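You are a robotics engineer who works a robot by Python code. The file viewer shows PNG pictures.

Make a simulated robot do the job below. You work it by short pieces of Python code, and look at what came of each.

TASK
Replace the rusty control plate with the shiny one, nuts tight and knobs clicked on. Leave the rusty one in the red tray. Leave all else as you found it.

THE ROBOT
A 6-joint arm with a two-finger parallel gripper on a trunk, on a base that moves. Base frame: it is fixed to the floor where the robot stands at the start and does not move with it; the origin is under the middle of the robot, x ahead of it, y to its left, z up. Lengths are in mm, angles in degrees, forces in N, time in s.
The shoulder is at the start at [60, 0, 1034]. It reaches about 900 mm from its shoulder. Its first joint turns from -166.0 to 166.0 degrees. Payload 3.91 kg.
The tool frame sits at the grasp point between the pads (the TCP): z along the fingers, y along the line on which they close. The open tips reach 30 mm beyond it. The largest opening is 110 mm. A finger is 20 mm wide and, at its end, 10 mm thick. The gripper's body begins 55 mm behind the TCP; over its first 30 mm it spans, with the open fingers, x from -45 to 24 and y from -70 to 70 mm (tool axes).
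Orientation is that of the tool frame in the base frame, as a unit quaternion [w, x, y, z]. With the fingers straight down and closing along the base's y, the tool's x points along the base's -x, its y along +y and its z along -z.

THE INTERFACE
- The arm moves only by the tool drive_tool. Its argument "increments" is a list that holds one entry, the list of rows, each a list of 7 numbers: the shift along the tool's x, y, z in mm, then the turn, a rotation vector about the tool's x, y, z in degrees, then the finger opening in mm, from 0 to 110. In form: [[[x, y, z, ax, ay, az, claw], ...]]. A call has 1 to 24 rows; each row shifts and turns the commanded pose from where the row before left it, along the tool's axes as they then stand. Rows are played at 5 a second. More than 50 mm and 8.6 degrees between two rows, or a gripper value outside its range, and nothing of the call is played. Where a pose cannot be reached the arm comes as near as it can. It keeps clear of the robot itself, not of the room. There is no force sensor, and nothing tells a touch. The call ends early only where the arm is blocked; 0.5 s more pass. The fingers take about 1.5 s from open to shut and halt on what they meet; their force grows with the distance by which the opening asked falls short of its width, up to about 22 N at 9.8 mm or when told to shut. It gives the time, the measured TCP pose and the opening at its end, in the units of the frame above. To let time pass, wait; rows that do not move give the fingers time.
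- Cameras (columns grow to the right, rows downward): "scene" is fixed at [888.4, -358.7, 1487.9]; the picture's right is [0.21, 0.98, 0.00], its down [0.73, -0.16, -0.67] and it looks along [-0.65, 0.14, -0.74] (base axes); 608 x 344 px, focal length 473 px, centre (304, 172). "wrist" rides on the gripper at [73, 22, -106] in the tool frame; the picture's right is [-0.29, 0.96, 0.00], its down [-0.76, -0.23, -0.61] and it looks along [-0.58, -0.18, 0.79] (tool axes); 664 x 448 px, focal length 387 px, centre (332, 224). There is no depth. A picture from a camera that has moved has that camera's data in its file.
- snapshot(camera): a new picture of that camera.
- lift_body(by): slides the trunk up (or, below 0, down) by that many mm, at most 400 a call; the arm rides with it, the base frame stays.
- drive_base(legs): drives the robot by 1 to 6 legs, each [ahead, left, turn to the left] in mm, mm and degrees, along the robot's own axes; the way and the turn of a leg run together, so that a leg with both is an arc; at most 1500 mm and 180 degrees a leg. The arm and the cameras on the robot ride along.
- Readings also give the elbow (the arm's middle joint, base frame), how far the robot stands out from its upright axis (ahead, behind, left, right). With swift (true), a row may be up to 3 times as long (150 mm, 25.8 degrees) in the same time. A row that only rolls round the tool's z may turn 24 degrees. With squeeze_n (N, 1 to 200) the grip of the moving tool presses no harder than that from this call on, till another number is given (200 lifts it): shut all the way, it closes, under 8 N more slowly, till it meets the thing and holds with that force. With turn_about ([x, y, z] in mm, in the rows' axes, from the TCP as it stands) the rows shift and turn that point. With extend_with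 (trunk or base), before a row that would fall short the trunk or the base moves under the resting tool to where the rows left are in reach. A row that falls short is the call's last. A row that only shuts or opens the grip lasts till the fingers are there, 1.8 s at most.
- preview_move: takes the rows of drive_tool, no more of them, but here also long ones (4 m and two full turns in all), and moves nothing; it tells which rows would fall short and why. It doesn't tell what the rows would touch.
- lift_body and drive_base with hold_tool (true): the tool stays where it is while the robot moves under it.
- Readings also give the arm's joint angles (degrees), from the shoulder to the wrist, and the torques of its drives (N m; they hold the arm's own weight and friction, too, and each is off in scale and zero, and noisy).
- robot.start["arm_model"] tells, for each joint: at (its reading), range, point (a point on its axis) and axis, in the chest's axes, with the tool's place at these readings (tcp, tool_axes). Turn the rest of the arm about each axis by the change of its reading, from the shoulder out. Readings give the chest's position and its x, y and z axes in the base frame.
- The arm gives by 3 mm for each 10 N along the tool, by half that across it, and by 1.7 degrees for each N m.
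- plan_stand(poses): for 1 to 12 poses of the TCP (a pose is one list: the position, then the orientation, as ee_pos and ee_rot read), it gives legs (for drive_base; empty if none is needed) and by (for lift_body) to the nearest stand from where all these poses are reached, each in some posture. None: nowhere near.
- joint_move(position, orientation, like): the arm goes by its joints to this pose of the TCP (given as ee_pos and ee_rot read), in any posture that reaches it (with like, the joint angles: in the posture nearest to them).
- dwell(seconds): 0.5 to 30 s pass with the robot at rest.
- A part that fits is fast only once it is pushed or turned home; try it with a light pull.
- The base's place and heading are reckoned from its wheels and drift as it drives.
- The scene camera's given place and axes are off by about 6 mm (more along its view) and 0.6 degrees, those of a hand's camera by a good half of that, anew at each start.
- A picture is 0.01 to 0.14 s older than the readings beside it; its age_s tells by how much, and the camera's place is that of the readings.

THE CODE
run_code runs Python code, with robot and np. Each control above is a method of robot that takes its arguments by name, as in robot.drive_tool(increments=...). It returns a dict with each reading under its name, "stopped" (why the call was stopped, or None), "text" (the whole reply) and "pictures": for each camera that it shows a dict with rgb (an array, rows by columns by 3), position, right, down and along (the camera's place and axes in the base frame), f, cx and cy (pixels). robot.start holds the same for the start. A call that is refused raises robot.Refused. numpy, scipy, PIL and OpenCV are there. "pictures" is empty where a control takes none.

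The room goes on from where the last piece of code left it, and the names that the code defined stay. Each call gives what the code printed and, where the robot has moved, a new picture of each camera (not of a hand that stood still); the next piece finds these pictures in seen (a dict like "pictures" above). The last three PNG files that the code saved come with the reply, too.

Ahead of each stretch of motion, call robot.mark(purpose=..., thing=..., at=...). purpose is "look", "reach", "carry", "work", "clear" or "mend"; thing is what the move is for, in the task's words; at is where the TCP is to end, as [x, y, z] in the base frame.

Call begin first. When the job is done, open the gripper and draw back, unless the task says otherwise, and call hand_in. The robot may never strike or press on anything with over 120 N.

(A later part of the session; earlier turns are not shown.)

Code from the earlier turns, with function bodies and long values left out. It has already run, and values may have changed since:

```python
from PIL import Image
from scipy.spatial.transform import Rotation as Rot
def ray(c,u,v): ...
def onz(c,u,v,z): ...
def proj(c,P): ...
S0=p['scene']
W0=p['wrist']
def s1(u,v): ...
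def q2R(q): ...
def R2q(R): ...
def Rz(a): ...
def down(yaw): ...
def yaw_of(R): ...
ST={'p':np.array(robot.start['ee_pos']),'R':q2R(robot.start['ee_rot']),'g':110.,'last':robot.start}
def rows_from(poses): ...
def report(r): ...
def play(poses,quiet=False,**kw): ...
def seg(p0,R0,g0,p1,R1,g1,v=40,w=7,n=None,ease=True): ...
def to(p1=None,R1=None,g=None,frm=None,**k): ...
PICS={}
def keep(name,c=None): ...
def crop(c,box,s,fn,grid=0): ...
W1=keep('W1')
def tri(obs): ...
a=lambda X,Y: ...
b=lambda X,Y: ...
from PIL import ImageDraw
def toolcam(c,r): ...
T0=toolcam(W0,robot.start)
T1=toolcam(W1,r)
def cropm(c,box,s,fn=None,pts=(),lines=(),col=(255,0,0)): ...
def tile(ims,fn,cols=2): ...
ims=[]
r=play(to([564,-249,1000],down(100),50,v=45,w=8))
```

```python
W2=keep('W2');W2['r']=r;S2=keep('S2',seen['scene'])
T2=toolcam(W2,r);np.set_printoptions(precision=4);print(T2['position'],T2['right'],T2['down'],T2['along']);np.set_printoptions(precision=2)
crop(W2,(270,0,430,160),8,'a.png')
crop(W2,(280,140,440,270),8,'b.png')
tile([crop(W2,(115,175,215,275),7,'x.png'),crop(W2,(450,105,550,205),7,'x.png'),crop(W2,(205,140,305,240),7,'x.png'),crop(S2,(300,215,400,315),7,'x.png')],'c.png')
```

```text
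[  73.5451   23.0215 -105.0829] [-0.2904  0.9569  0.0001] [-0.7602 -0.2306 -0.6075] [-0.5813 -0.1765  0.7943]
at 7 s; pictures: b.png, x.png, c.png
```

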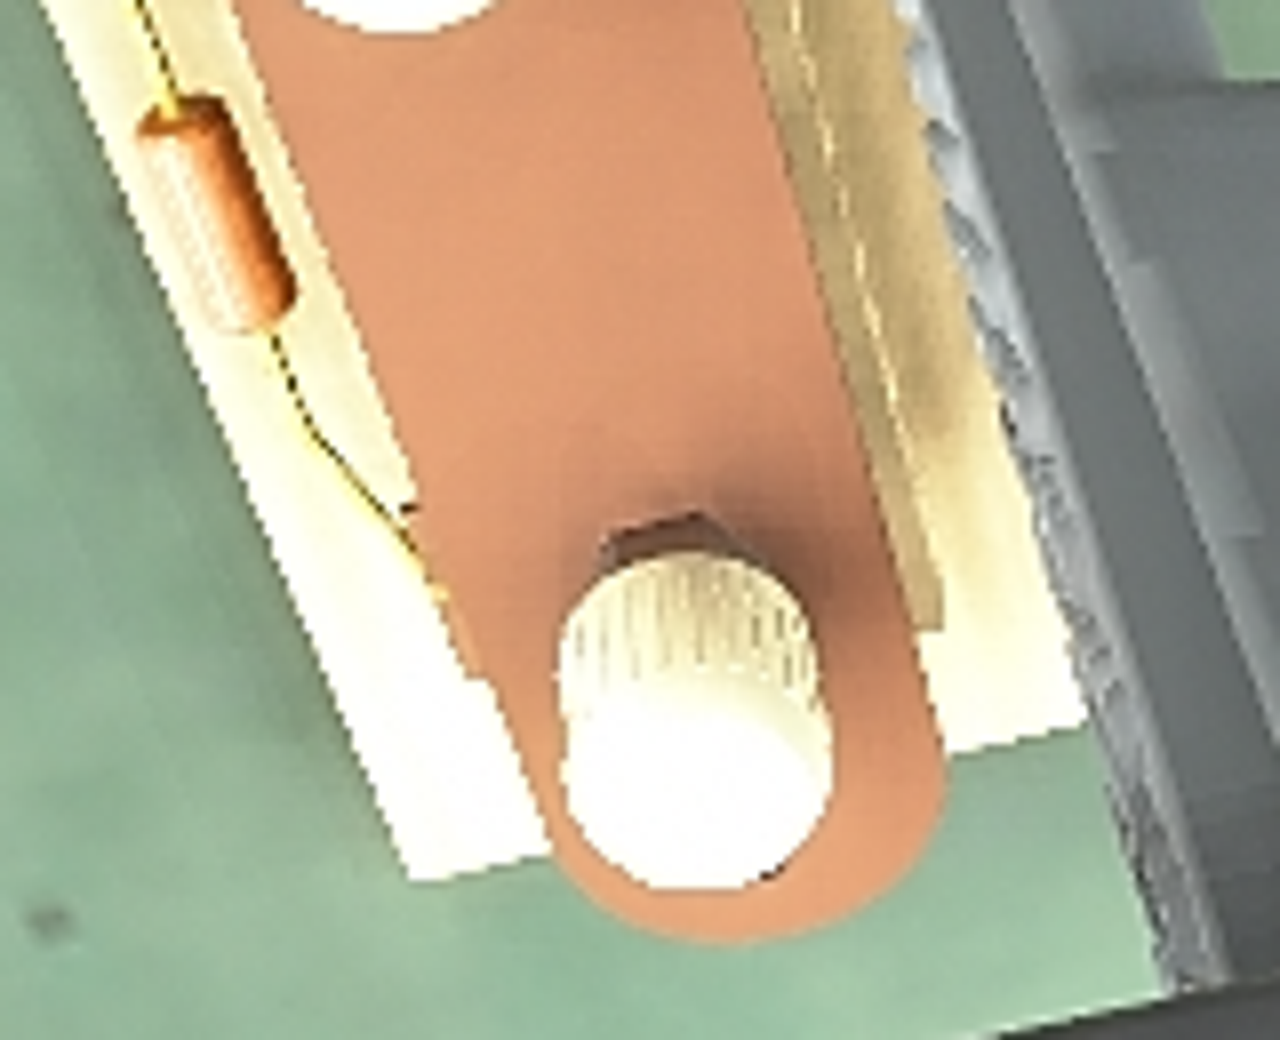

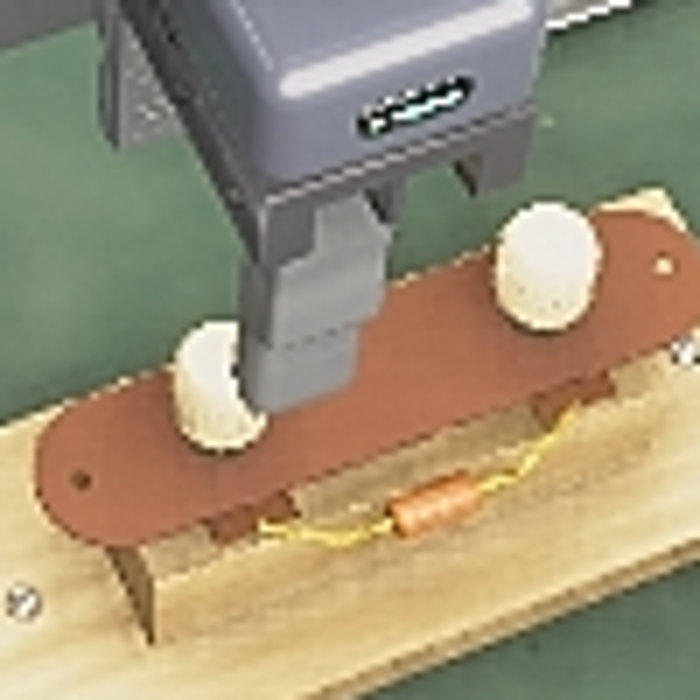

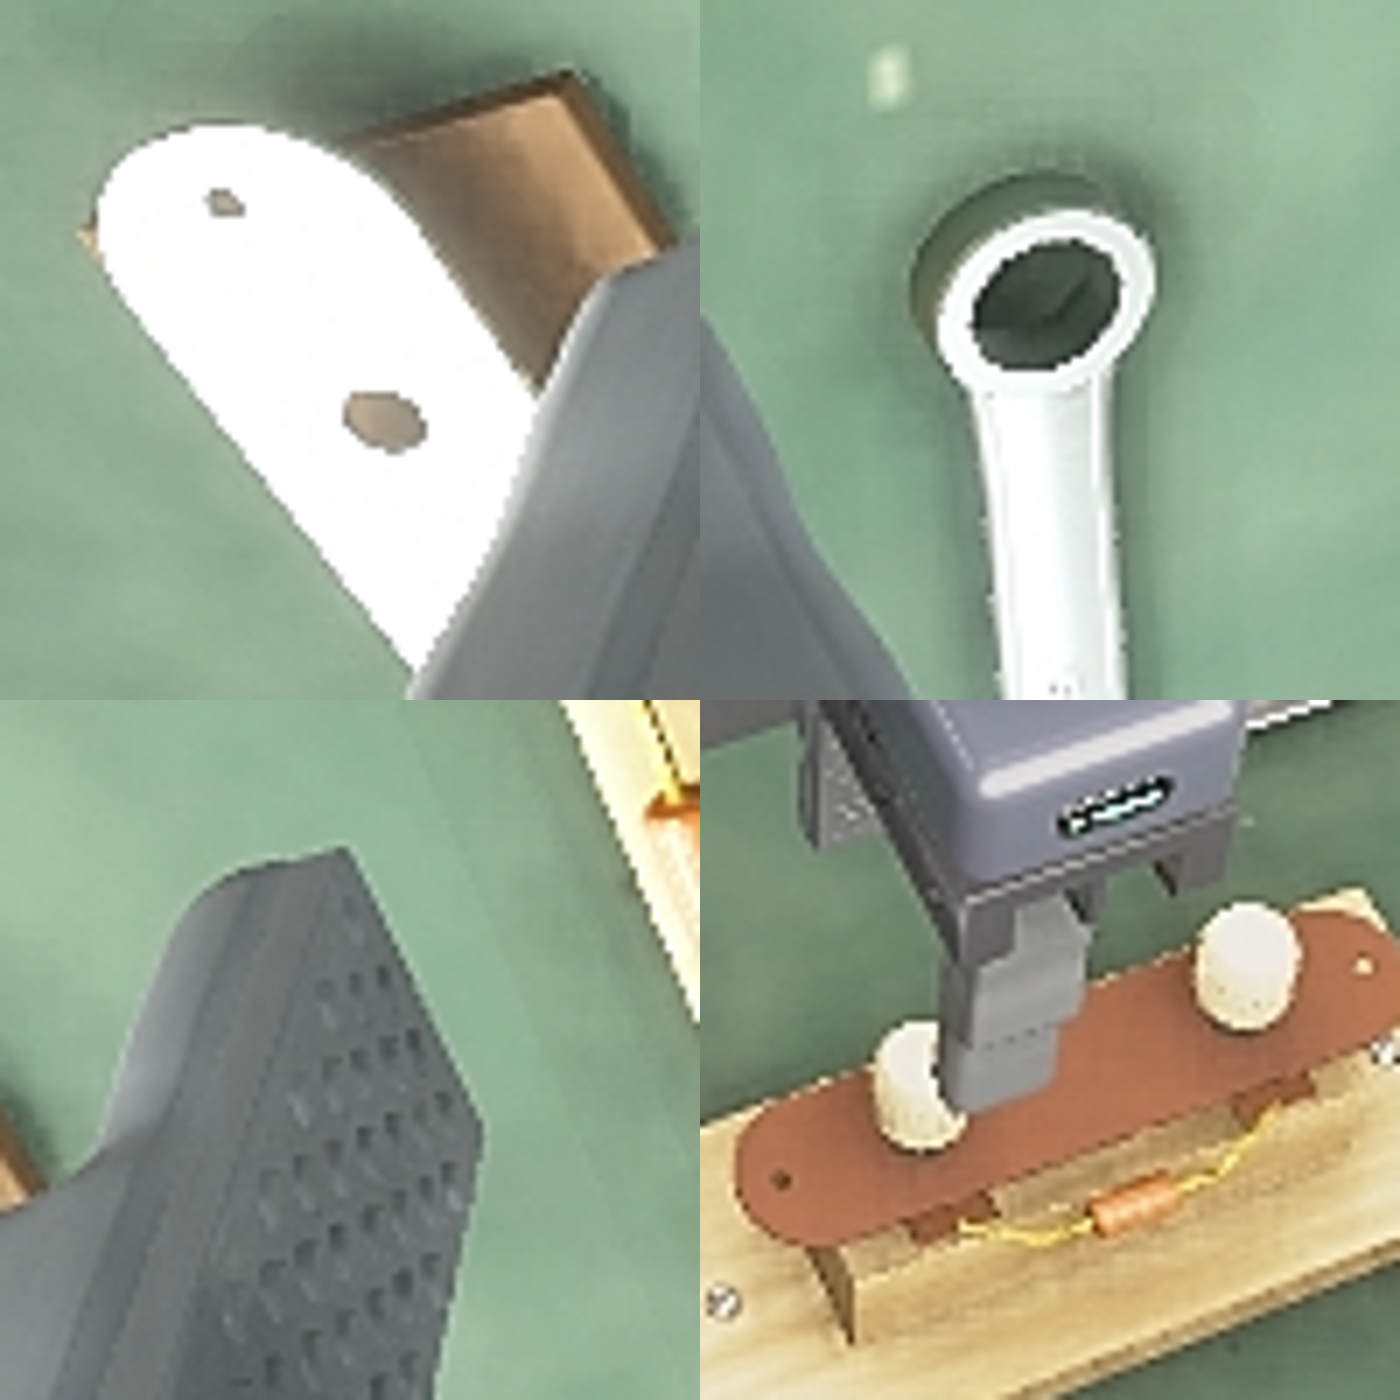

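View /workdir/runs/start0/a.png

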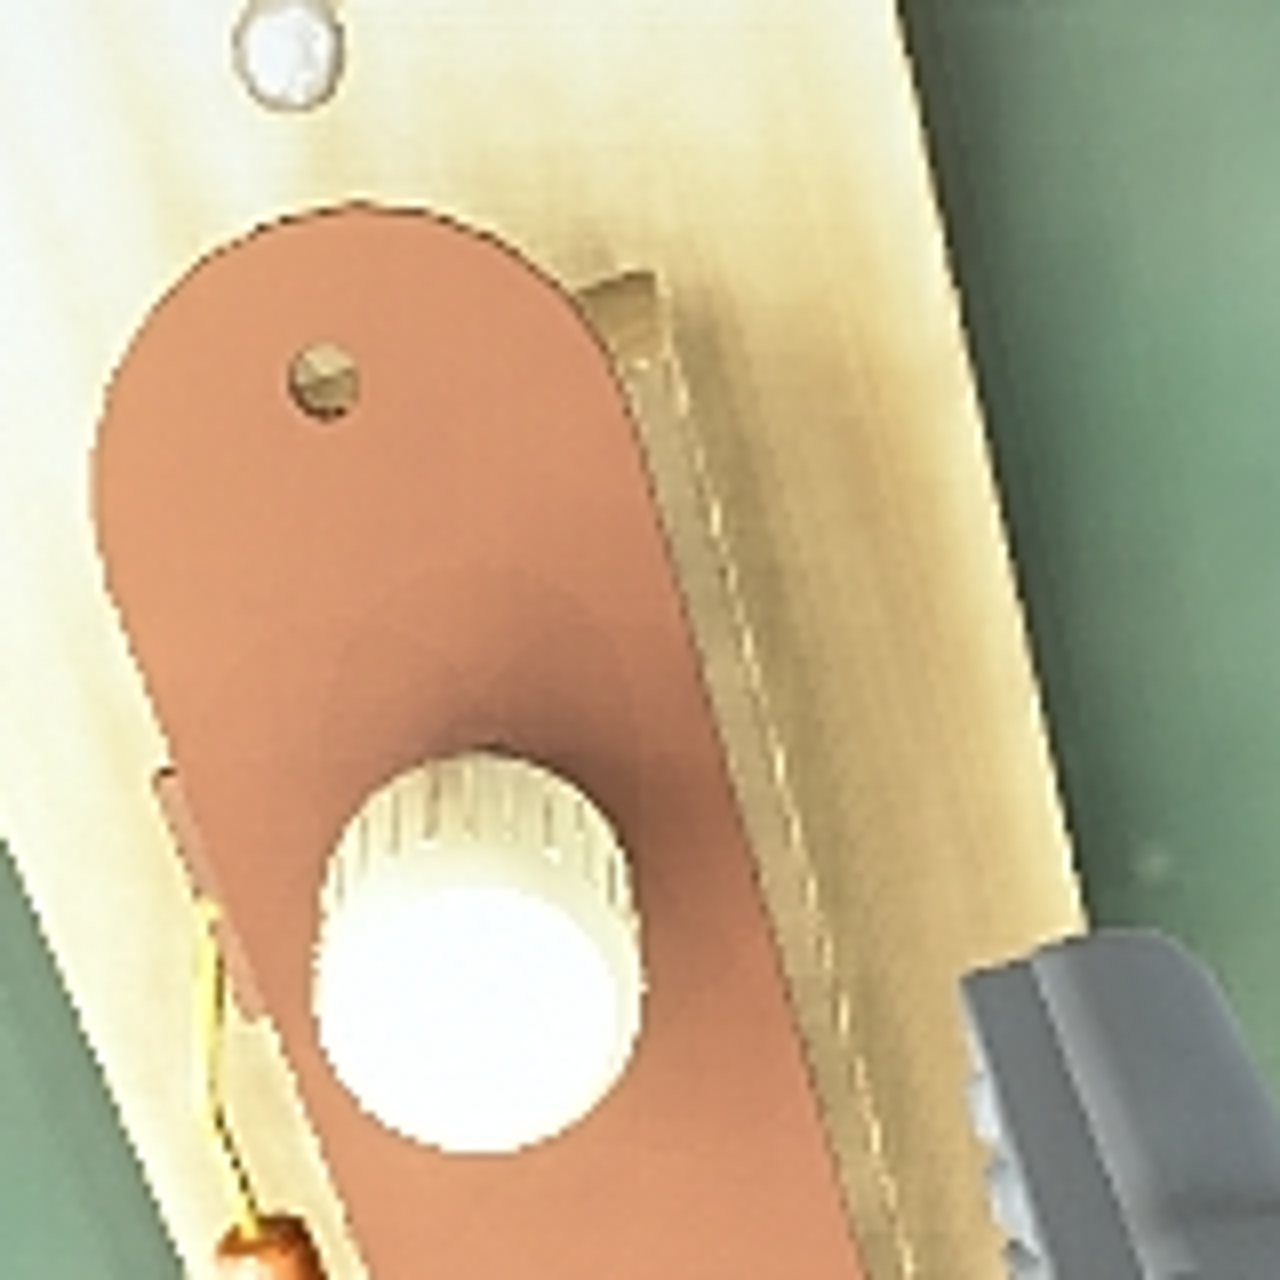

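```python
from scipy.optimize import least_squares
PICS['S0']=S0
MP=np.array([73.1,22.4,-105.7]);MR=Rot.from_matrix(np.array([[-0.2907,0.9568,0],[-0.7600,-0.2310,-0.6075],[-0.5813,-0.1766,0.7943]]).T)
def camR(c): return Rot.from_matrix(np.array([c['right'],c['down'],c['along']]).T)
def tcp_of(c):
    R=camR(c)*MR.inv();return np.array(c['position'])-R.apply(MP),R
OBS=[]  # (pic,name,u,v,sigma)
def ob(pic,name,uv,s=0.5): OBS.append((pic,name,uv[0],uv[1],s))
for n,s,w in [('h1',(250,622),a(348,445)),('h2',(748,437),a(1378,102)),('b1',(77,615),a(75,132)),('b2',(203,905),a(310,673)),('b3',(907,617),a(1555,282)),
   ('sh2',(1338,938),b(1280,415)),('blockc',(1218,868),b(1168,150)),('speck',(1003,783),a(1575,535))]:
    ob('S0',n,s1(*s));ob('W1',n,w)
ob('W2','h1',(270+323/8,381/8));ob('W2','b3',(280+410/8,140+882/8));ob('W2','speck',(280+47/8,140+918/8))
ob('S0','screw1',s1(200,724));ob('W2','screw1',(270+290/8,50/8))
ob('W1','sh1',b(208,693));ob('W2','sh1',(115+225/7,175+203/7))
ob('W1','shH1',b(440,635));ob('W2','shH1',(115+385/7,175+422/7))
ob('W1','blk1',b(190,425));ob('W2','blk1',(115+555/7,175+95/7))
ob('S0','sp2',s1(410,347));ob('W2','sp2',(450+188/7,105+77/7))
ob('S0','ring',s1(473,270));ob('W2','ring',(450+346/7,105+303/7))
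# finger pad corners: (width, sx, sy, u, v)
FING=[(110,1,-1,183.25,181.6),(110,-1,-1,207.6,219.75),(110,1,1,476.75,97.75),(110,-1,1,480.75,148.1),
      (80,1,-1,218.5,171.6),(80,-1,-1,240.75,210.4),(80,1,1,432.1,110.25),(80,-1,1,438.25,156.25),
      (50,1,-1,205+345/7,140+147/7),(50,-1,-1,205+485/7,140+430/7),(50,1,1,390,122.25)]
CAL={}
def pj(pos,R,f,k1,cx,cy,P):
    q=R.inv().apply(np.array(P,float)-pos);xy=q[...,:2]/q[...,2:3]
    xy=xy*(1+k1*(xy**2).sum(-1,keepdims=True))
    return xy*f+[cx,cy]
def bundle(sf=0.02,sk=0.03,sview=0.3,verbose=True,extra=None):
    names=sorted({o[1] for o in OBS});views=sorted({o[0] for o in OBS if o[0][0]=='W'})
    P0=[]
    for n in names:
        oo=[(PICS[o[0]],o[2],o[3]) for o in OBS if o[1]==n]
        P0.append(CAL['P'][n] if n in CAL.get('P',{}) else (tri(oo)[0] if len(oo)>1 else onz(*oo[0],860)))
    nv=len(views);x0=np.r_[np.zeros(19+6*nv),np.ravel(P0)]
    base={v:tcp_of(PICS[v]) for v in views}
    def unpack(x):
        return x[0:6],x[6:12],x[12:16],x[16:19],x[19:19+6*nv].reshape(-1,6),dict(zip(names,x[19+6*nv:].reshape(-1,3)))
    def res(x,show=False):
        m,s,k,fg,vv,P=unpack(x);out=[]
        mp=MP+m[:3];mr=Rot.from_rotvec(m[3:],degrees=True)*MR
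        cams={}
        for i,v in enumerate(views):
            p,R=base[v];p=p+vv[i,:3];R=Rot.from_rotvec(vv[i,3:],degrees=True)*R
            cams[v]=(p+R.apply(mp),R*mr,386.6*(1+k[0]),k[1],332,224)
        sc=(S0['position']+s[:3],Rot.from_rotvec(s[3:],degrees=True)*camR(S0),472.6*(1+k[2]),k[3],304,172)
        for pic,n,u,v,sg in OBS:
            e=pj(*cams.get(pic,sc),P[n])-[u,v];out+=list(e/sg)
            if show and np.abs(e).max()>0.6: print('  ',pic,n,e)
        for w,sx,sy,u,v in FING:
            e=pj(mp,mr,386.6*(1+k[0]),k[1],332,224,[sx*(10+fg[0]),sy*(w/2+fg[1]),30+fg[2]])-[u,v];out+=list(e/0.6)
            if show and np.abs(e).max()>0.6: print('  fing',w,sx,sy,e)
        out+=list(m/[3,3,3,.35,.35,.35])+list(s/[7,7,9,.6,.6,.6])+list(k/[sf,sk,sf,sk])+list(fg/[0.7,1.5,0.7])+list((vv/([sview]*3+[sview*0.2]*3)).ravel())
        if extra: out+=list(extra(P))
        return np.array(out)
    sol=least_squares(res,x0);m,s,k,fg,vv,P=unpack(sol.x)
    CAL.update(m=m,s=s,k=k,fg=fg,P=P,vv=dict(zip(views,vv)))
    cov=np.linalg.inv(sol.jac.T@sol.jac);sd=unpack(np.sqrt(np.diag(cov)))
    if verbose:
        res(sol.x,True);print('cost',2*sol.cost,'n',len(sol.fun)-len(x0));print('mount',m,'sd',sd[0]);print('scene',s);print('k*100',k*100,'sd',sd[2]*100,'fing',fg,sd[3])
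        for v,q in zip(views,vv): print(v,q)
        for n in names: print(n,P[n],sd[5][n])
bundle()
print('--- fixed intrinsics');bundle(sf=1e-5,sk=1e-5)
```

```text
fing 110 1 -1 [ 0.62 -0.24]
  fing 110 -1 1 [-0.33 -1.03]
  fing 80 -1 1 [1.3  1.64]
cost 28.850708123726022 n 42
mount [-4.94 -0.1   4.01 -0.17  0.11  0.2 ] sd [0.85 0.68 1.62 0.18 0.21 0.12]
scene [-2.13 -0.58  3.21  0.07  0.32 -0.29]
k*100 [ 0.7   0.5  -0.23  0.74] sd [1.   1.78 1.22 2.53] fing [-0.37  0.99 -0.2 ] [0.09 0.25 0.68]
W1 [-0.09 -0.05 -0.02 -0.01  0.01  0.  ]
W2 [ 0.1   0.05  0.01  0.   -0.01  0.  ]
b1 [ 535.69 -312.86  860.16] [0.73 0.73 2.93]
b2 [ 614.55 -298.79  858.78] [0.75 0.65 2.89]
b3 [ 580.92 -111.47  859.61] [0.55 2.03 2.87]
blk1 [ 674.58 -181.48  854.99] [1.5  1.53 3.35]
blockc [654.81 -62.4  851.08] [1.17 2.91 3.39]
h1 [ 569.33 -277.49  901.83] [0.39 0.42 2.14]
h2 [ 546.49 -146.94  900.88] [0.64 1.36 2.49]
ring [ 453.94 -186.51  857.18] [2.38 2.11 4.35]
screw1 [ 571.25 -289.53  860.79] [0.44 0.53 3.05]
sh1 [ 705.05 -182.07  870.35] [1.91 1.54 3.13]
sh2 [682.43 -51.74 869.42] [1.54 3.07 3.27]
shH1 [ 699.41 -152.71  871.1 ] [1.82 1.88 3.07]
sp2 [ 468.38 -207.89  847.58] [2.13 1.78 4.59]
speck [ 622.22 -101.18  847.54] [0.72 2.27 3.12]
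--- fixed intrinsics
  fing 110 -1 1 [-0.37 -1.01]
  fing 80 -1 1 [1.26 1.63]
cost 29.642974419481405 n 42
mount [-5.42 -0.35  5.1  -0.18  0.01  0.19] sd [0.59 0.54 0.92 0.17 0.17 0.12]
scene [-0.75 -1.3   6.59  0.1   0.27 -0.28]
k*100 [ 0.  0. -0.  0.] sd [0. 0. 0. 0.] fing [-0.37  0.94 -0.24] [0.09 0.23 0.68]
W1 [-0.07 -0.05 -0.02 -0.01  0.01 -0.  ]
W2 [ 0.07  0.05  0.01  0.   -0.    0.  ]
b1 [ 535.42 -313.02  859.79] [0.56 0.63 2.57]
b2 [ 614.67 -298.9   858.41] [0.69 0.63 2.63]
b3 [ 580.84 -110.7   859.26] [0.54 1.45 2.54]
blk1 [ 675.14 -180.99  854.33] [1.14 1.22 2.97]
blockc [655.15 -61.08 850.48] [0.93 1.93 2.88]
h1 [ 569.26 -277.49  901.8 ] [0.38 0.42 2.03]
h2 [ 546.28 -146.51  900.88] [0.54 1.06 2.32]
ring [ 453.18 -186.14  856.68] [2.   1.98 4.16]
screw1 [ 571.17 -289.59  860.48] [0.43 0.5  2.81]
sh1 [ 705.86 -181.57  869.7 ] [1.39 1.22 2.77]
sh2 [682.99 -50.29 868.88] [1.09 1.98 2.72]
shH1 [ 700.2  -152.01  870.49] [1.29 1.4  2.73]
sp2 [ 467.73 -207.62  847.03] [1.81 1.69 4.38]
speck [ 622.38 -100.25  847.06] [0.65 1.61 2.76]
at 7 s; pictures: none, as the robot has not moved
```

```python
def fix(c,name=None):
    d=dict(c)
    if c['rgb'].shape[1]==608:
        R=Rot.from_rotvec(CAL['s'][3:],degrees=True)*camR(c);d['position']=c['position']+CAL['s'][:3]
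    else:
        p,R=tcp_of(c)
        if name in CAL['vv']:
            vv=CAL['vv'][name];p=p+vv[:3];R=Rot.from_rotvec(vv[3:],degrees=True)*R
        d['tp']=p;d['tR']=R
        d['position']=p+R.apply(MP+CAL['m'][:3]);R=R*Rot.from_rotvec(CAL['m'][3:],degrees=True)*MR
    M=R.as_matrix();d['right'],d['down'],d['along']=M[:,0],M[:,1],M[:,2]
    return d
def F(n): return fix(PICS[n],n)
def circ(c,z,r,n=48,a0=0): return [(c[0]+r*np.cos(t),c[1]+r*np.sin(t),z) for t in np.radians(a0)+np.linspace(0,2*np.pi,n+1)]
def around(c,P,h,s,**k):
    u,v=proj(c,P);box=(int(u)-h,int(v)-h,int(u)+h,int(v)+h);return cropm(c,box,s,**k)
K1=np.array([564.1,-247.85]);K2=np.array([551.5,-176.1])
ims=[]
for K in (K1,K2):
    for n,h,s in(('W1',25,10),('W2',35,7),('S0',18,14)):
        ims.append(around(F(n),[*K,918],h,s,lines=[circ(K,910,9.5),circ(K,927,9.5)],col=(0,0,255)))
tile(ims,'a.png',3)
```

```text
at 7 s; pictures: a.png
```

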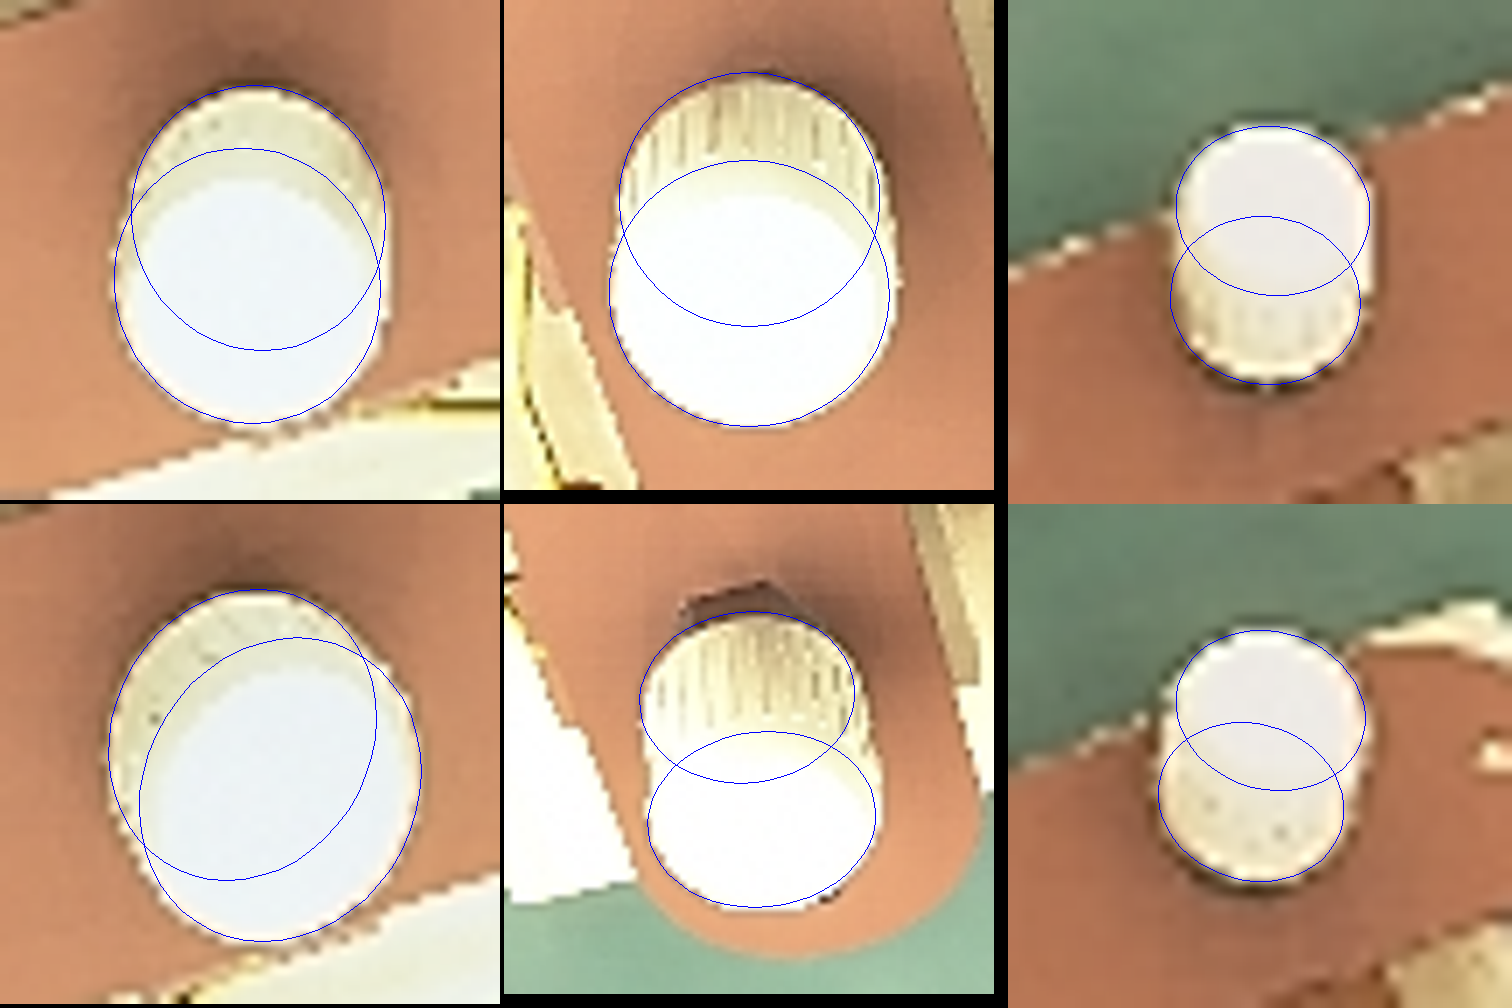

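```python
def snapkeep(name,r=None):
    r=r or ST['last'];c=dict(r['pictures']['wrist']) if 'wrist' in r.get('pictures',{}) else dict(robot.snapshot(camera='wrist')['pictures']['wrist'])
    c['r']=r;c['cmd']=(ST['p'].copy(),ST['R']);PICS[name]=c
    p,R=tcp_of(c);print(name,'cam tcp',p,'-cmd',p-ST['p'],'rot',(R*ST['R'].inv()).as_rotvec(degrees=True))
    return c
print(r['pictures'].keys())
print(tcp_of(W1)[0]-[555,-230,1110],tcp_of(W2)[0]-[564,-249,1000])
K1=np.array([563.8,-247.6]);K2=np.array([551.3,-176.2])
OFF=np.array([0,-1.5,0.5])
robot.mark(purpose='reach',thing='first knob',at=[*K1,940])
r=play(to(np.r_[K1,940]-OFF,down(100.3),34,v=20))
snapkeep('W3')
c=F('W3');around(c,[*K1,918],110,5,fn='a.png',lines=[circ(K1,910,9.7),circ(K1,927,9.5)],col=(0,0,255))
```

```text
dict_keys([])
[ 0.6  -0.89  1.36] [ 0.05 -2.04  0.68]
t 8.7 pos [ 563.8 -246.9  939.3] err [ 0.  -0.8 -0.2] rerr [ 0.06  0.25 -0.32] yaw 100.0 w 33.9 stop None
   q [26.2, 49.6, 0.0, 61.0, 0.0, 69.7, -126.2] tau [-0.62, -20.3, -0.69, -6.25, -0.07, -0.07, -0.03]
W3 cam tcp [ 564.82 -246.88  938.91] -cmd [ 1.02 -0.78 -0.59] rot [ 0.12  0.3  -0.23]
at 9 s; pictures: scene, wrist, a.png
```

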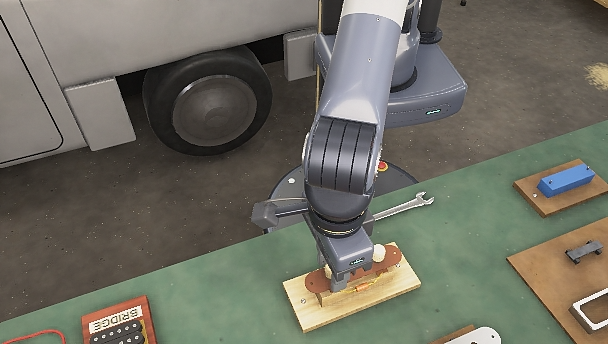

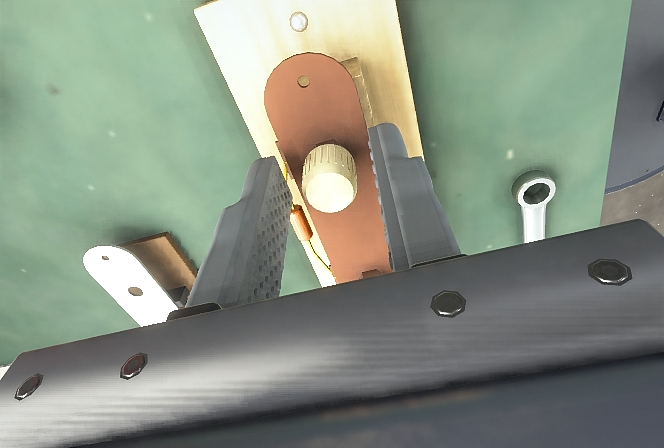

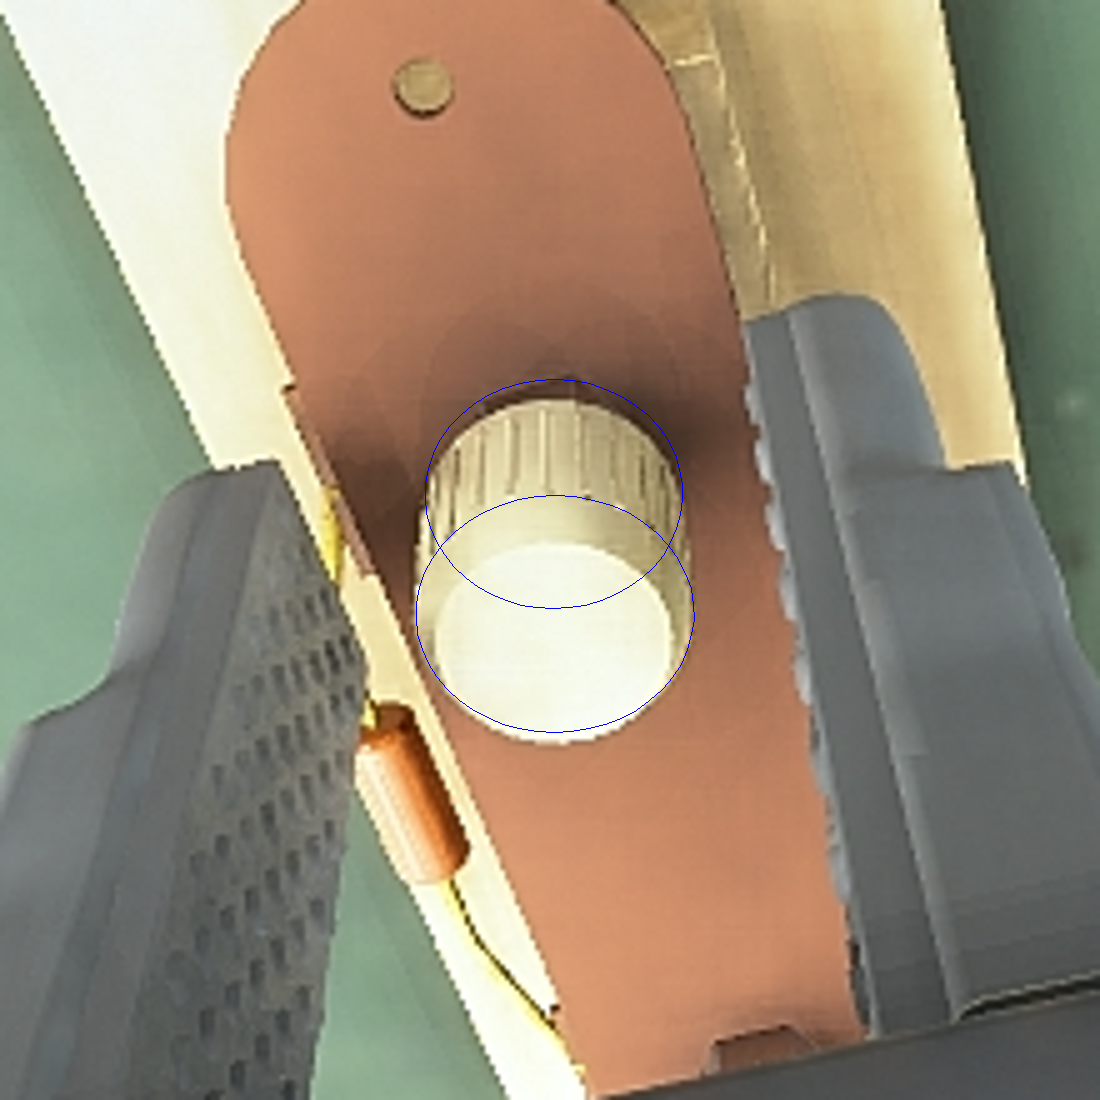

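```python
def feats(pic,names,h=12,s=12,cols=5,fn='a.png'):
    c=F(pic);ims=[];global FB;FB={}
    for n in names:
        P=CAL['P'][n] if isinstance(n,str) else n[1];n=n if isinstance(n,str) else n[0]
        u,v=proj(c,P);box=(int(u)-h,int(v)-h,int(u)+h,int(v)+h)
        im=cropm(c,box,s,pts=[P]);ImageDraw.Draw(im).text((4,4),n,fill=(0,0,255));k=len(ims);ims.append(im)
        FB[n]=(pic,box[0]-(k%cols)*2*h,box[1]-(k//cols)*2*h,s)
    tile(ims,fn,cols)
def click(**kw):
    for n,(X,Y) in kw.items():
        pic,u0,v0,s=FB[n];ob(pic,n,(u0+X/s,v0+Y/s))
feats('W3',['h1','screw1','sh1','shH1','sp2','ring','b2','blk1'],h=16,s=12,cols=4)
print(seen['wrist']['position'],PICS['W3']['position'],seen['wrist']['right']-PICS['W3']['right'])
```

```text
[ 556.1 -323.  1044.5] [ 556.1 -323.  1044.5] [0. 0. 0.]
at 9 s; pictures: a.png
```

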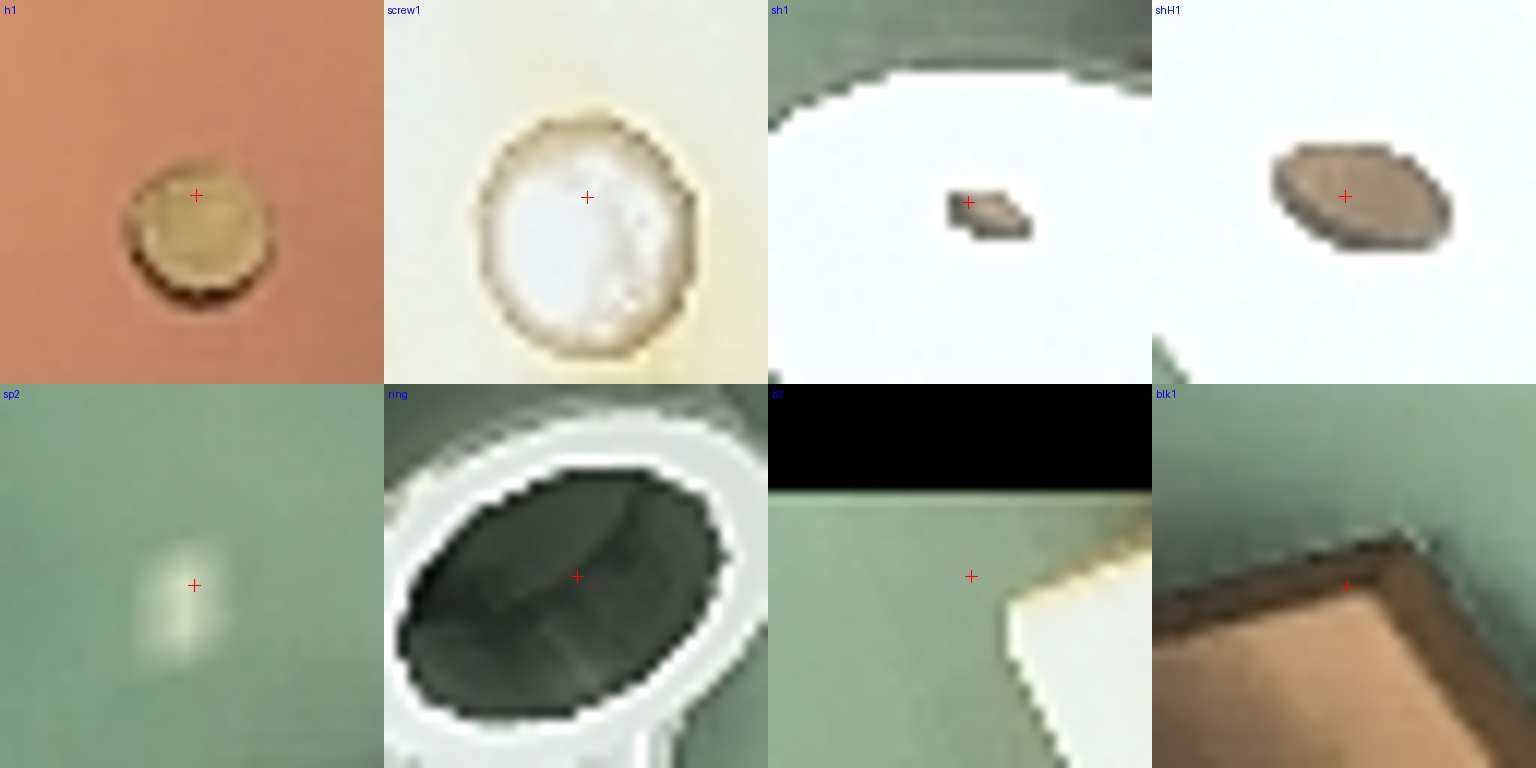

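```python
click(h1=(200,234),screw1=(588,236),sh1=(990,215),shH1=(1362,198),sp2=(184,603),ring=(563,594),b2=(1004,632),blk1=(1368,590))
FING+= [(34,1,-1,(int(proj(F('W3'),[*K1,918])[0])-110)+278/5,(int(proj(F('W3'),[*K1,918])[1])-110)+460/5),(34,1,1,(int(proj(F('W3'),[*K1,918])[0])-110)+744/5,(int(proj(F('W3'),[*K1,918])[1])-110)+320/5)]
FING=[f for f in FING if f[:3]!=(80,-1,1)]
bundle(sf=1e-5,sk=1e-5,sview=0.6)
```

```text
fing 50 -1 -1 [-0.18  0.61]
  fing 34 1 1 [0.2  0.66]
cost 22.523900223740103 n 60
mount [-5.15 -0.66  4.96 -0.26 -0.01  0.09] sd [0.53 0.49 0.85 0.16 0.18 0.11]
scene [-0.32 -1.28  7.19  0.17  0.24 -0.22]
k*100 [ 0.  0. -0. -0.] sd [0. 0. 0. 0.] fing [-0.25  1.02 -0.23] [0.09 0.17 0.68]
W1 [-0.1   0.22 -0.18  0.05  0.03  0.02]
W2 [ 0.23  0.53 -0.17  0.02  0.02  0.02]
W3 [-0.12 -0.74  0.32 -0.02 -0.04 -0.02]
b1 [ 535.4  -312.48  858.93] [0.61 0.71 2.23]
b2 [ 614.57 -297.91  857.64] [0.71 0.55 2.13]
b3 [ 580.63 -109.56  858.37] [0.65 1.26 1.98]
blk1 [ 675.65 -179.66  852.43] [1.04 1.14 2.18]
blockc [655.03 -59.66 849.71] [1.01 1.65 2.34]
h1 [ 569.42 -276.96  900.97] [0.46 0.53 1.69]
h2 [ 546.01 -145.66  900.17] [0.61 0.99 1.96]
ring [ 452.65 -185.32  855.71] [1.42 1.56 2.74]
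screw1 [ 571.37 -289.18  859.99] [0.49 0.57 2.41]
sh1 [ 706.15 -180.47  868.79] [1.23 1.14 2.06]
sh2 [682.91 -48.84 868.21] [1.13 1.71 2.23]
shH1 [ 700.8  -150.62  868.98] [1.16 1.29 2.05]
sp2 [ 467.11 -206.78  845.67] [1.34 1.42 3.  ]
speck [622.27 -98.99 846.11] [0.76 1.4  2.14]
at 9 s; pictures: none, as the robot has not moved
```

```python
def grip(g,**k):
    return play([(ST['p'],ST['R'],g)],**k)
robot.mark(purpose='work',thing='first knob',at=[*K1,975])
r=grip(0)
GK1=(ST['p'].copy(),ST['R']);snapkeep('W4')
r=play(to(ST['p']+[0,0,35],v=6))
snapkeep('W5')
tile([crop(PICS['W4'],(240,90,440,290),4,'a.png'),crop(PICS['W5'],(240,90,440,290),4,'a.png')],'a.png')
```

```text
t 9.5 pos [ 564.1 -247.   941.8] err [ 0.3 -0.9  2.3] rerr [-0.07 -0.09 -0.32] yaw 100.0 w 18.0 stop None
   q [26.2, 49.4, 0.0, 61.3, 0.0, 69.3, -126.2] tau [-1.08, -18.36, -0.23, -6.75, 0.07, -0.23, -0.03]
W4 cam tcp [ 564.77 -245.97  941.25] -cmd [0.97 0.13 1.75] rot [ 0.12  0.02 -0.1 ]
t 11.7 pos [ 564.2 -246.7  975.5] err [ 0.4 -0.6  1. ] rerr [-0.07 -0.09 -0.32] yaw 100.0 w 17.9 stop None
   q [26.2, 47.0, 0.0, 59.1, 0.0, 73.8, -126.2] tau [-0.95, -19.59, -0.61, -6.85, -0.08, 0.04, -0.05]
W5 cam tcp [ 562.59 -245.8   975.67] -cmd [-1.21  0.3   1.17] rot [ 0.06  0.11 -0.25]
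at 12 s; pictures: scene, wrist, a.png
```

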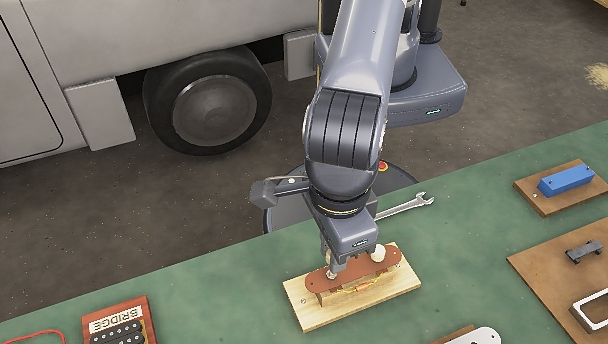

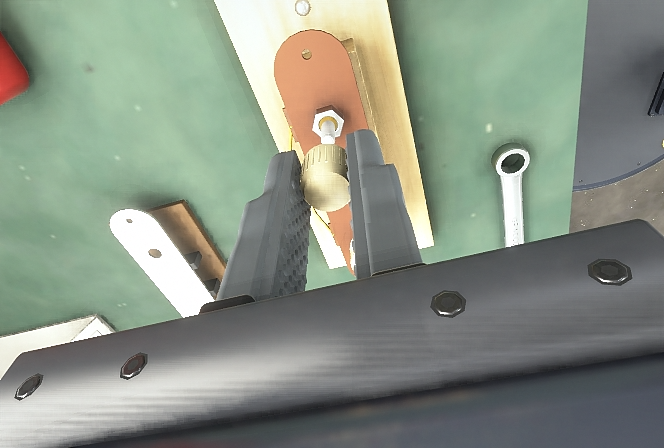

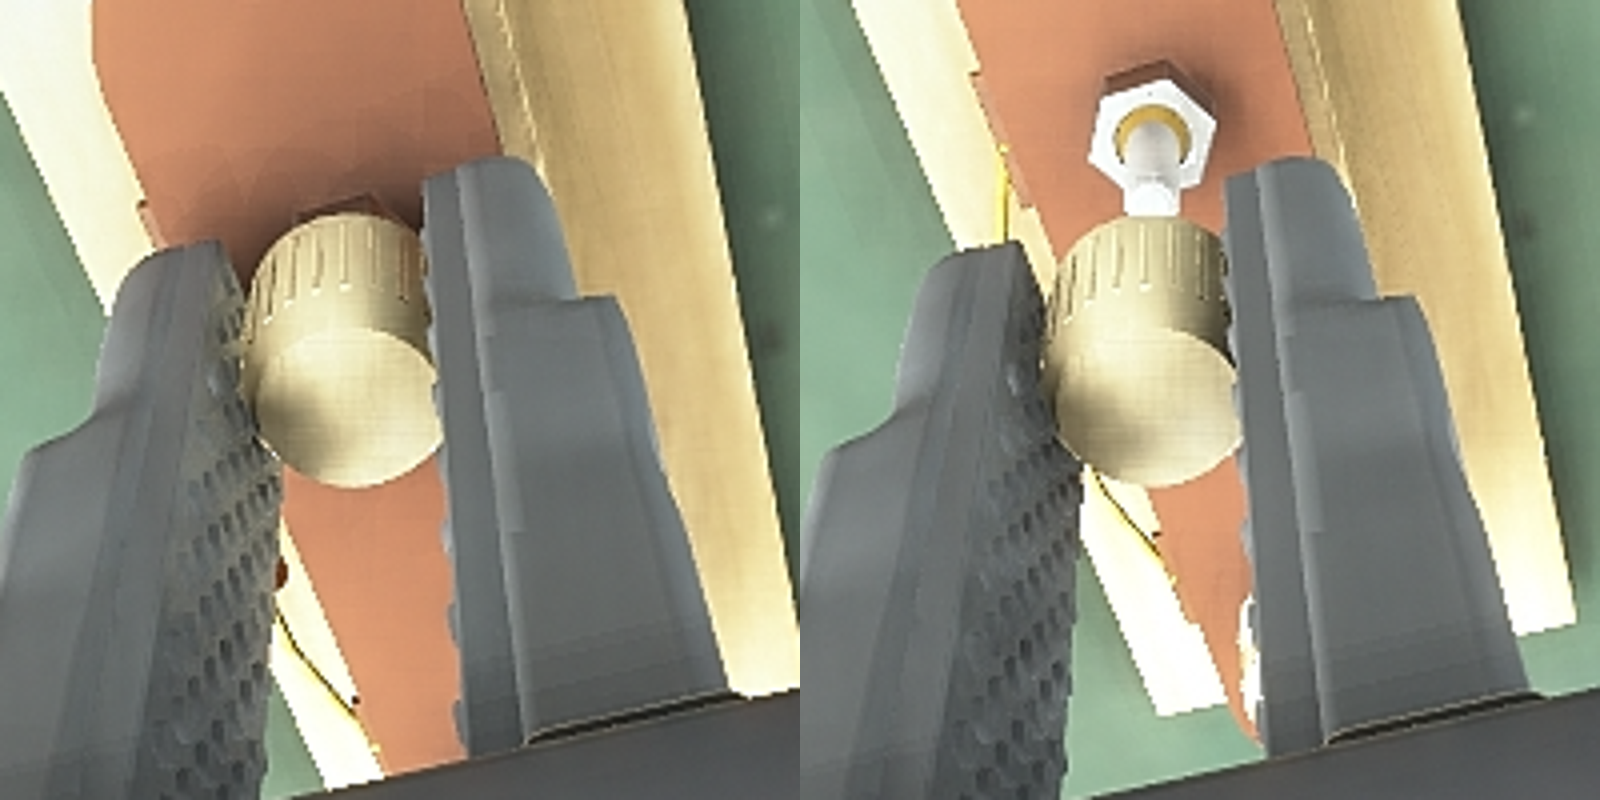

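```python
FING+=[(18,1,-1,294.5,150.25),(18,1,1,345.25,135)]
feats('W5',['h1','screw1','sh1','shH1','sp2','ring','b3','speck'],h=16,s=12,cols=4)
crop(PICS['W5'],(300,95,360,165),16,'b.png')
crop(seen['scene'],(305,240,365,300),14,'c.png');S5=keep('S5',seen['scene'])
```

```text
at 12 s; pictures: a.png, b.png, c.png
```

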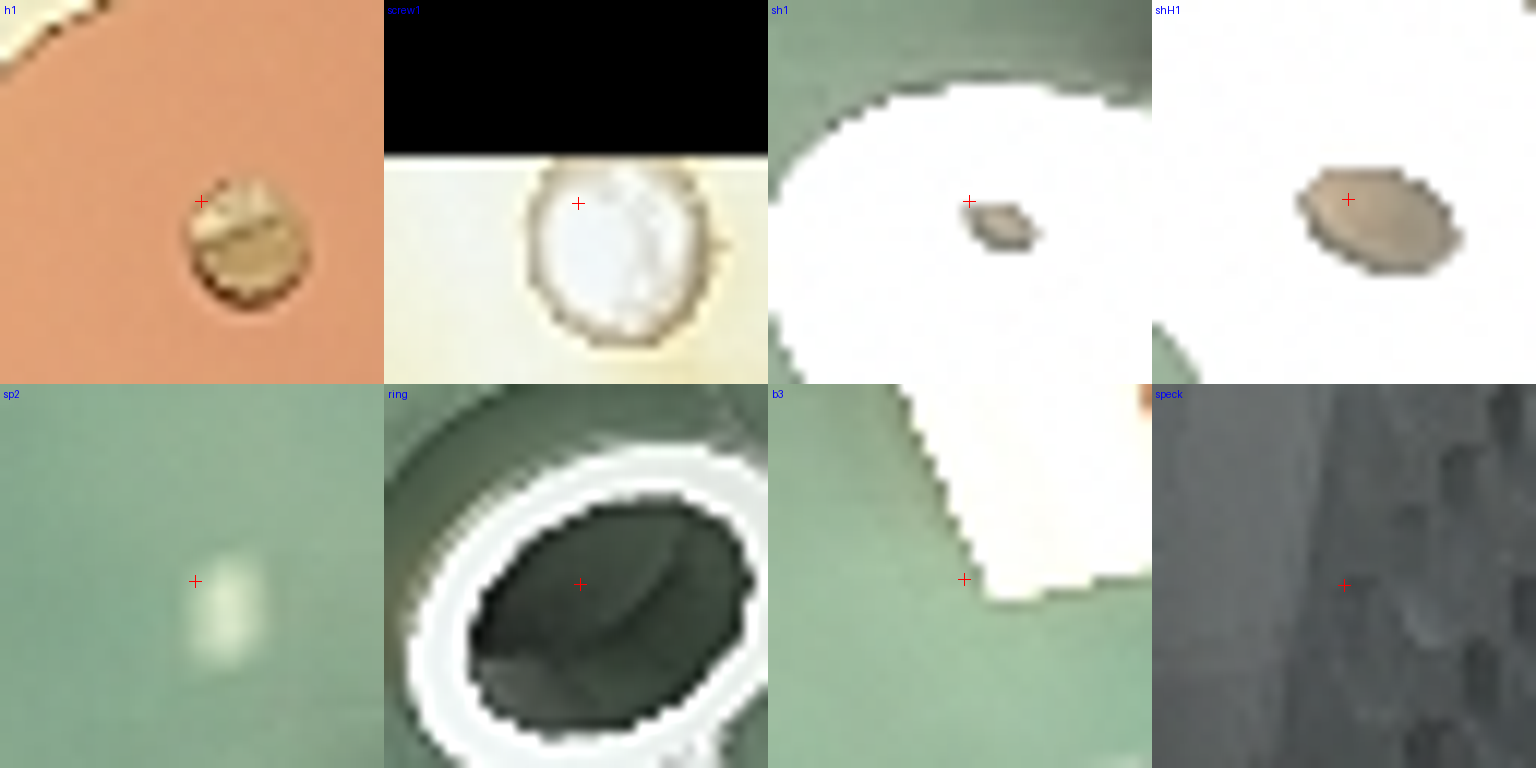

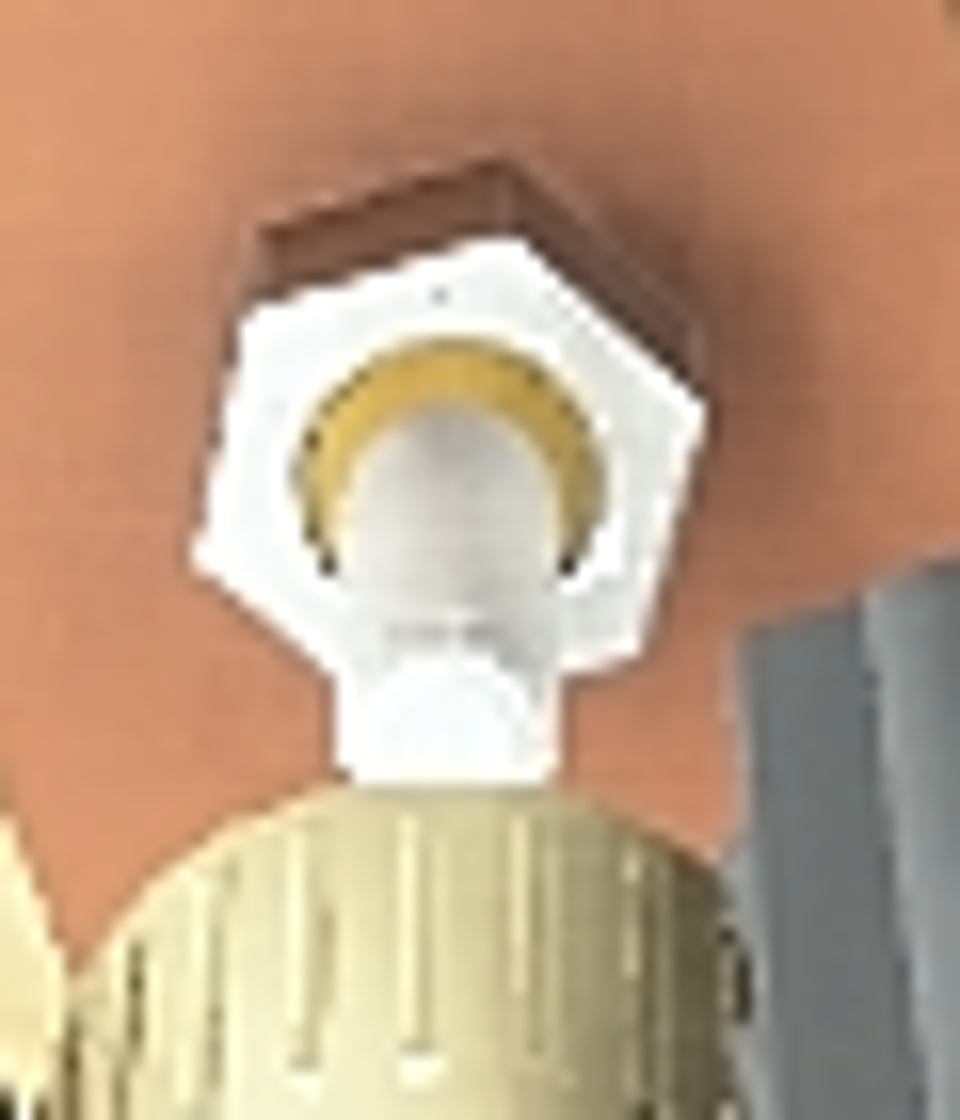

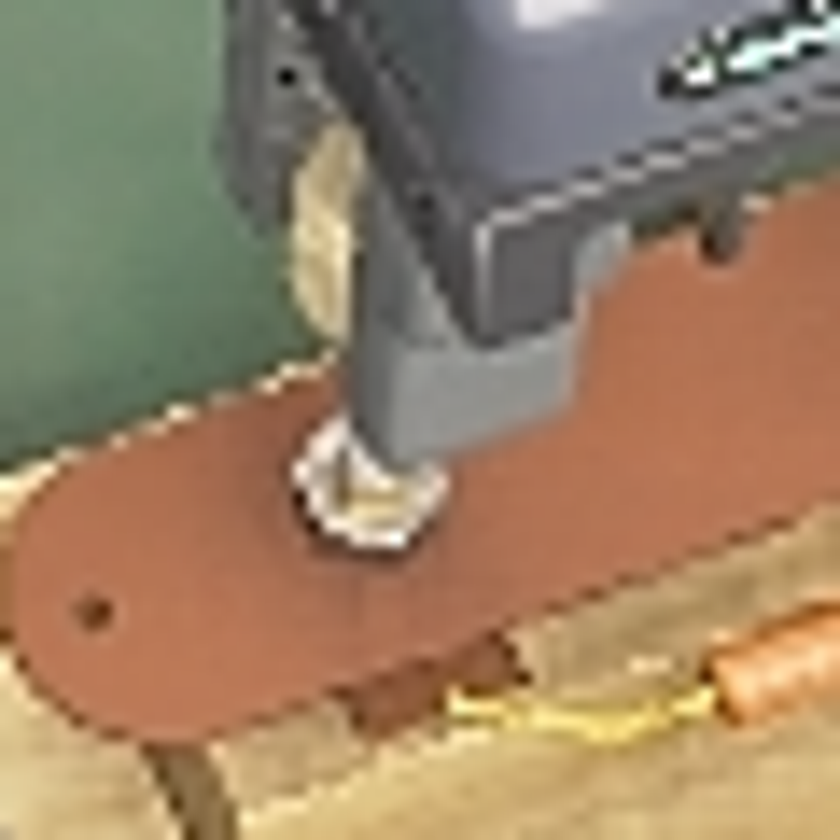

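```python
click(h1=(248,244),screw1=(619,246),sh1=(1002,227),shH1=(1380,220),sp2=(226,612),ring=(611,617),b3=(990,603))
def tcp_cam(c):
    R=camR(c)*MR.inv();return np.array(c['position'])-R.apply(MP),R
def tcp_of(c):
    p,R=tcp_cam(c)
    if 'r' in c:
        p=(p+np.array(c['r']['ee_pos']))/2;R2=q2R(c['r']['ee_rot']);R=Rot.from_rotvec((R2*R.inv()).as_rotvec()/2)*R
    return p,R
bundle(sf=1e-5,sk=1e-5,sview=0.5)
c=F('W5')
q=lambda X,Y:(300+X/16,95+Y/16)
for z in (904,905,906):
    V=np.array([onz(c,*q(*xy),z) for xy in [(243,322),(515,240),(705,405),(640,655),(193,555)]])
    print(z,(V[0]+V[3])/2,(V[2]+V[4])/2,np.linalg.norm(V[0]-V[3]),np.linalg.norm(V[2]-V[4]),[np.degrees(np.arctan2(*(v-(V[0]+V[3])/2)[1::-1])) for v in V])
print(onz(c,*q(507,158),900.5),onz(c,*q(255,235),900.5))
```

```text
fing 50 -1 -1 [-0.14  0.64]
  fing 34 1 1 [-0.06  0.76]
  fing 18 1 1 [ 0.92 -0.07]
cost 30.190147521161816 n 78
mount [-5.33 -0.88  5.14 -0.34  0.02  0.07] sd [0.46 0.44 0.8  0.14 0.16 0.11]
scene [-1.79 -1.12  5.3   0.19  0.27 -0.27]
k*100 [ 0. -0. -0. -0.] sd [0. 0. 0. 0.] fing [-0.28  0.91 -0.25] [0.08 0.13 0.68]
W1 [-0.05  0.37 -0.14  0.06  0.02  0.03]
W2 [-0.18  0.57 -0.21  0.03  0.04 -0.  ]
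W3 [ 0.06 -0.4   0.49  0.   -0.04 -0.02]
W5 [ 0.18 -0.55 -0.16 -0.04 -0.01 -0.  ]
b1 [ 535.06 -312.06  859.86] [0.53 0.63 2.11]
b2 [ 613.92 -297.61  858.51] [0.61 0.44 2.  ]
b3 [ 580.23 -110.01  859.23] [0.51 1.14 1.75]
blk1 [ 674.82 -179.87  853.19] [0.92 1.05 2.03]
blockc [654.39 -60.32 850.58] [0.89 1.51 2.17]
h1 [ 569.01 -276.72  901.8 ] [0.34 0.44 1.57]
h2 [ 545.77 -146.01  900.89] [0.53 0.89 1.84]
ring [ 452.5  -185.11  856.3 ] [1.31 1.46 2.56]
screw1 [ 570.94 -288.86  860.9 ] [0.37 0.46 2.29]
sh1 [ 705.22 -180.68  869.5 ] [1.09 1.04 1.89]
sh2 [682.19 -49.57 869.  ] [1.01 1.57 2.07]
shH1 [ 699.89 -150.97  869.61] [1.02 1.18 1.88]
sp2 [ 466.96 -206.63  846.36] [1.23 1.32 2.82]
speck [621.71 -99.48 846.96] [0.65 1.27 1.97]
904 [ 564.02 -244.89  904.  ] [ 563.91 -245.21  904.  ] 15.46865372887004 15.684263706158667 [np.float64(-48.648487270743864), np.float64(-112.14923234953801), np.float64(-167.84709845774069), np.float64(131.35151272925552), np.float64(7.77454472556495)]
905 [ 563.96 -245.31  905.  ] [ 563.86 -245.63  905.  ] 15.37873927871359 15.593095982582698 [np.float64(-48.64848727074421), np.float64(-112.1492323495382), np.float64(-167.84709845774105), np.float64(131.35151272925503), np.float64(7.7745447255652)]
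906 [ 563.9  -245.73  906.  ] [ 563.8  -246.05  906.  ] 15.288824828557294 15.50192825900662 [np.float64(-48.64848727074406), np.float64(-112.14923234953841), np.float64(-167.847098457741), np.float64(131.35151272925532), np.float64(7.774544725565357)]
[ 561.15 -253.25  900.5 ] [ 568.7  -251.89  900.5 ]
at 12 s; pictures: none, as the robot has not moved
```

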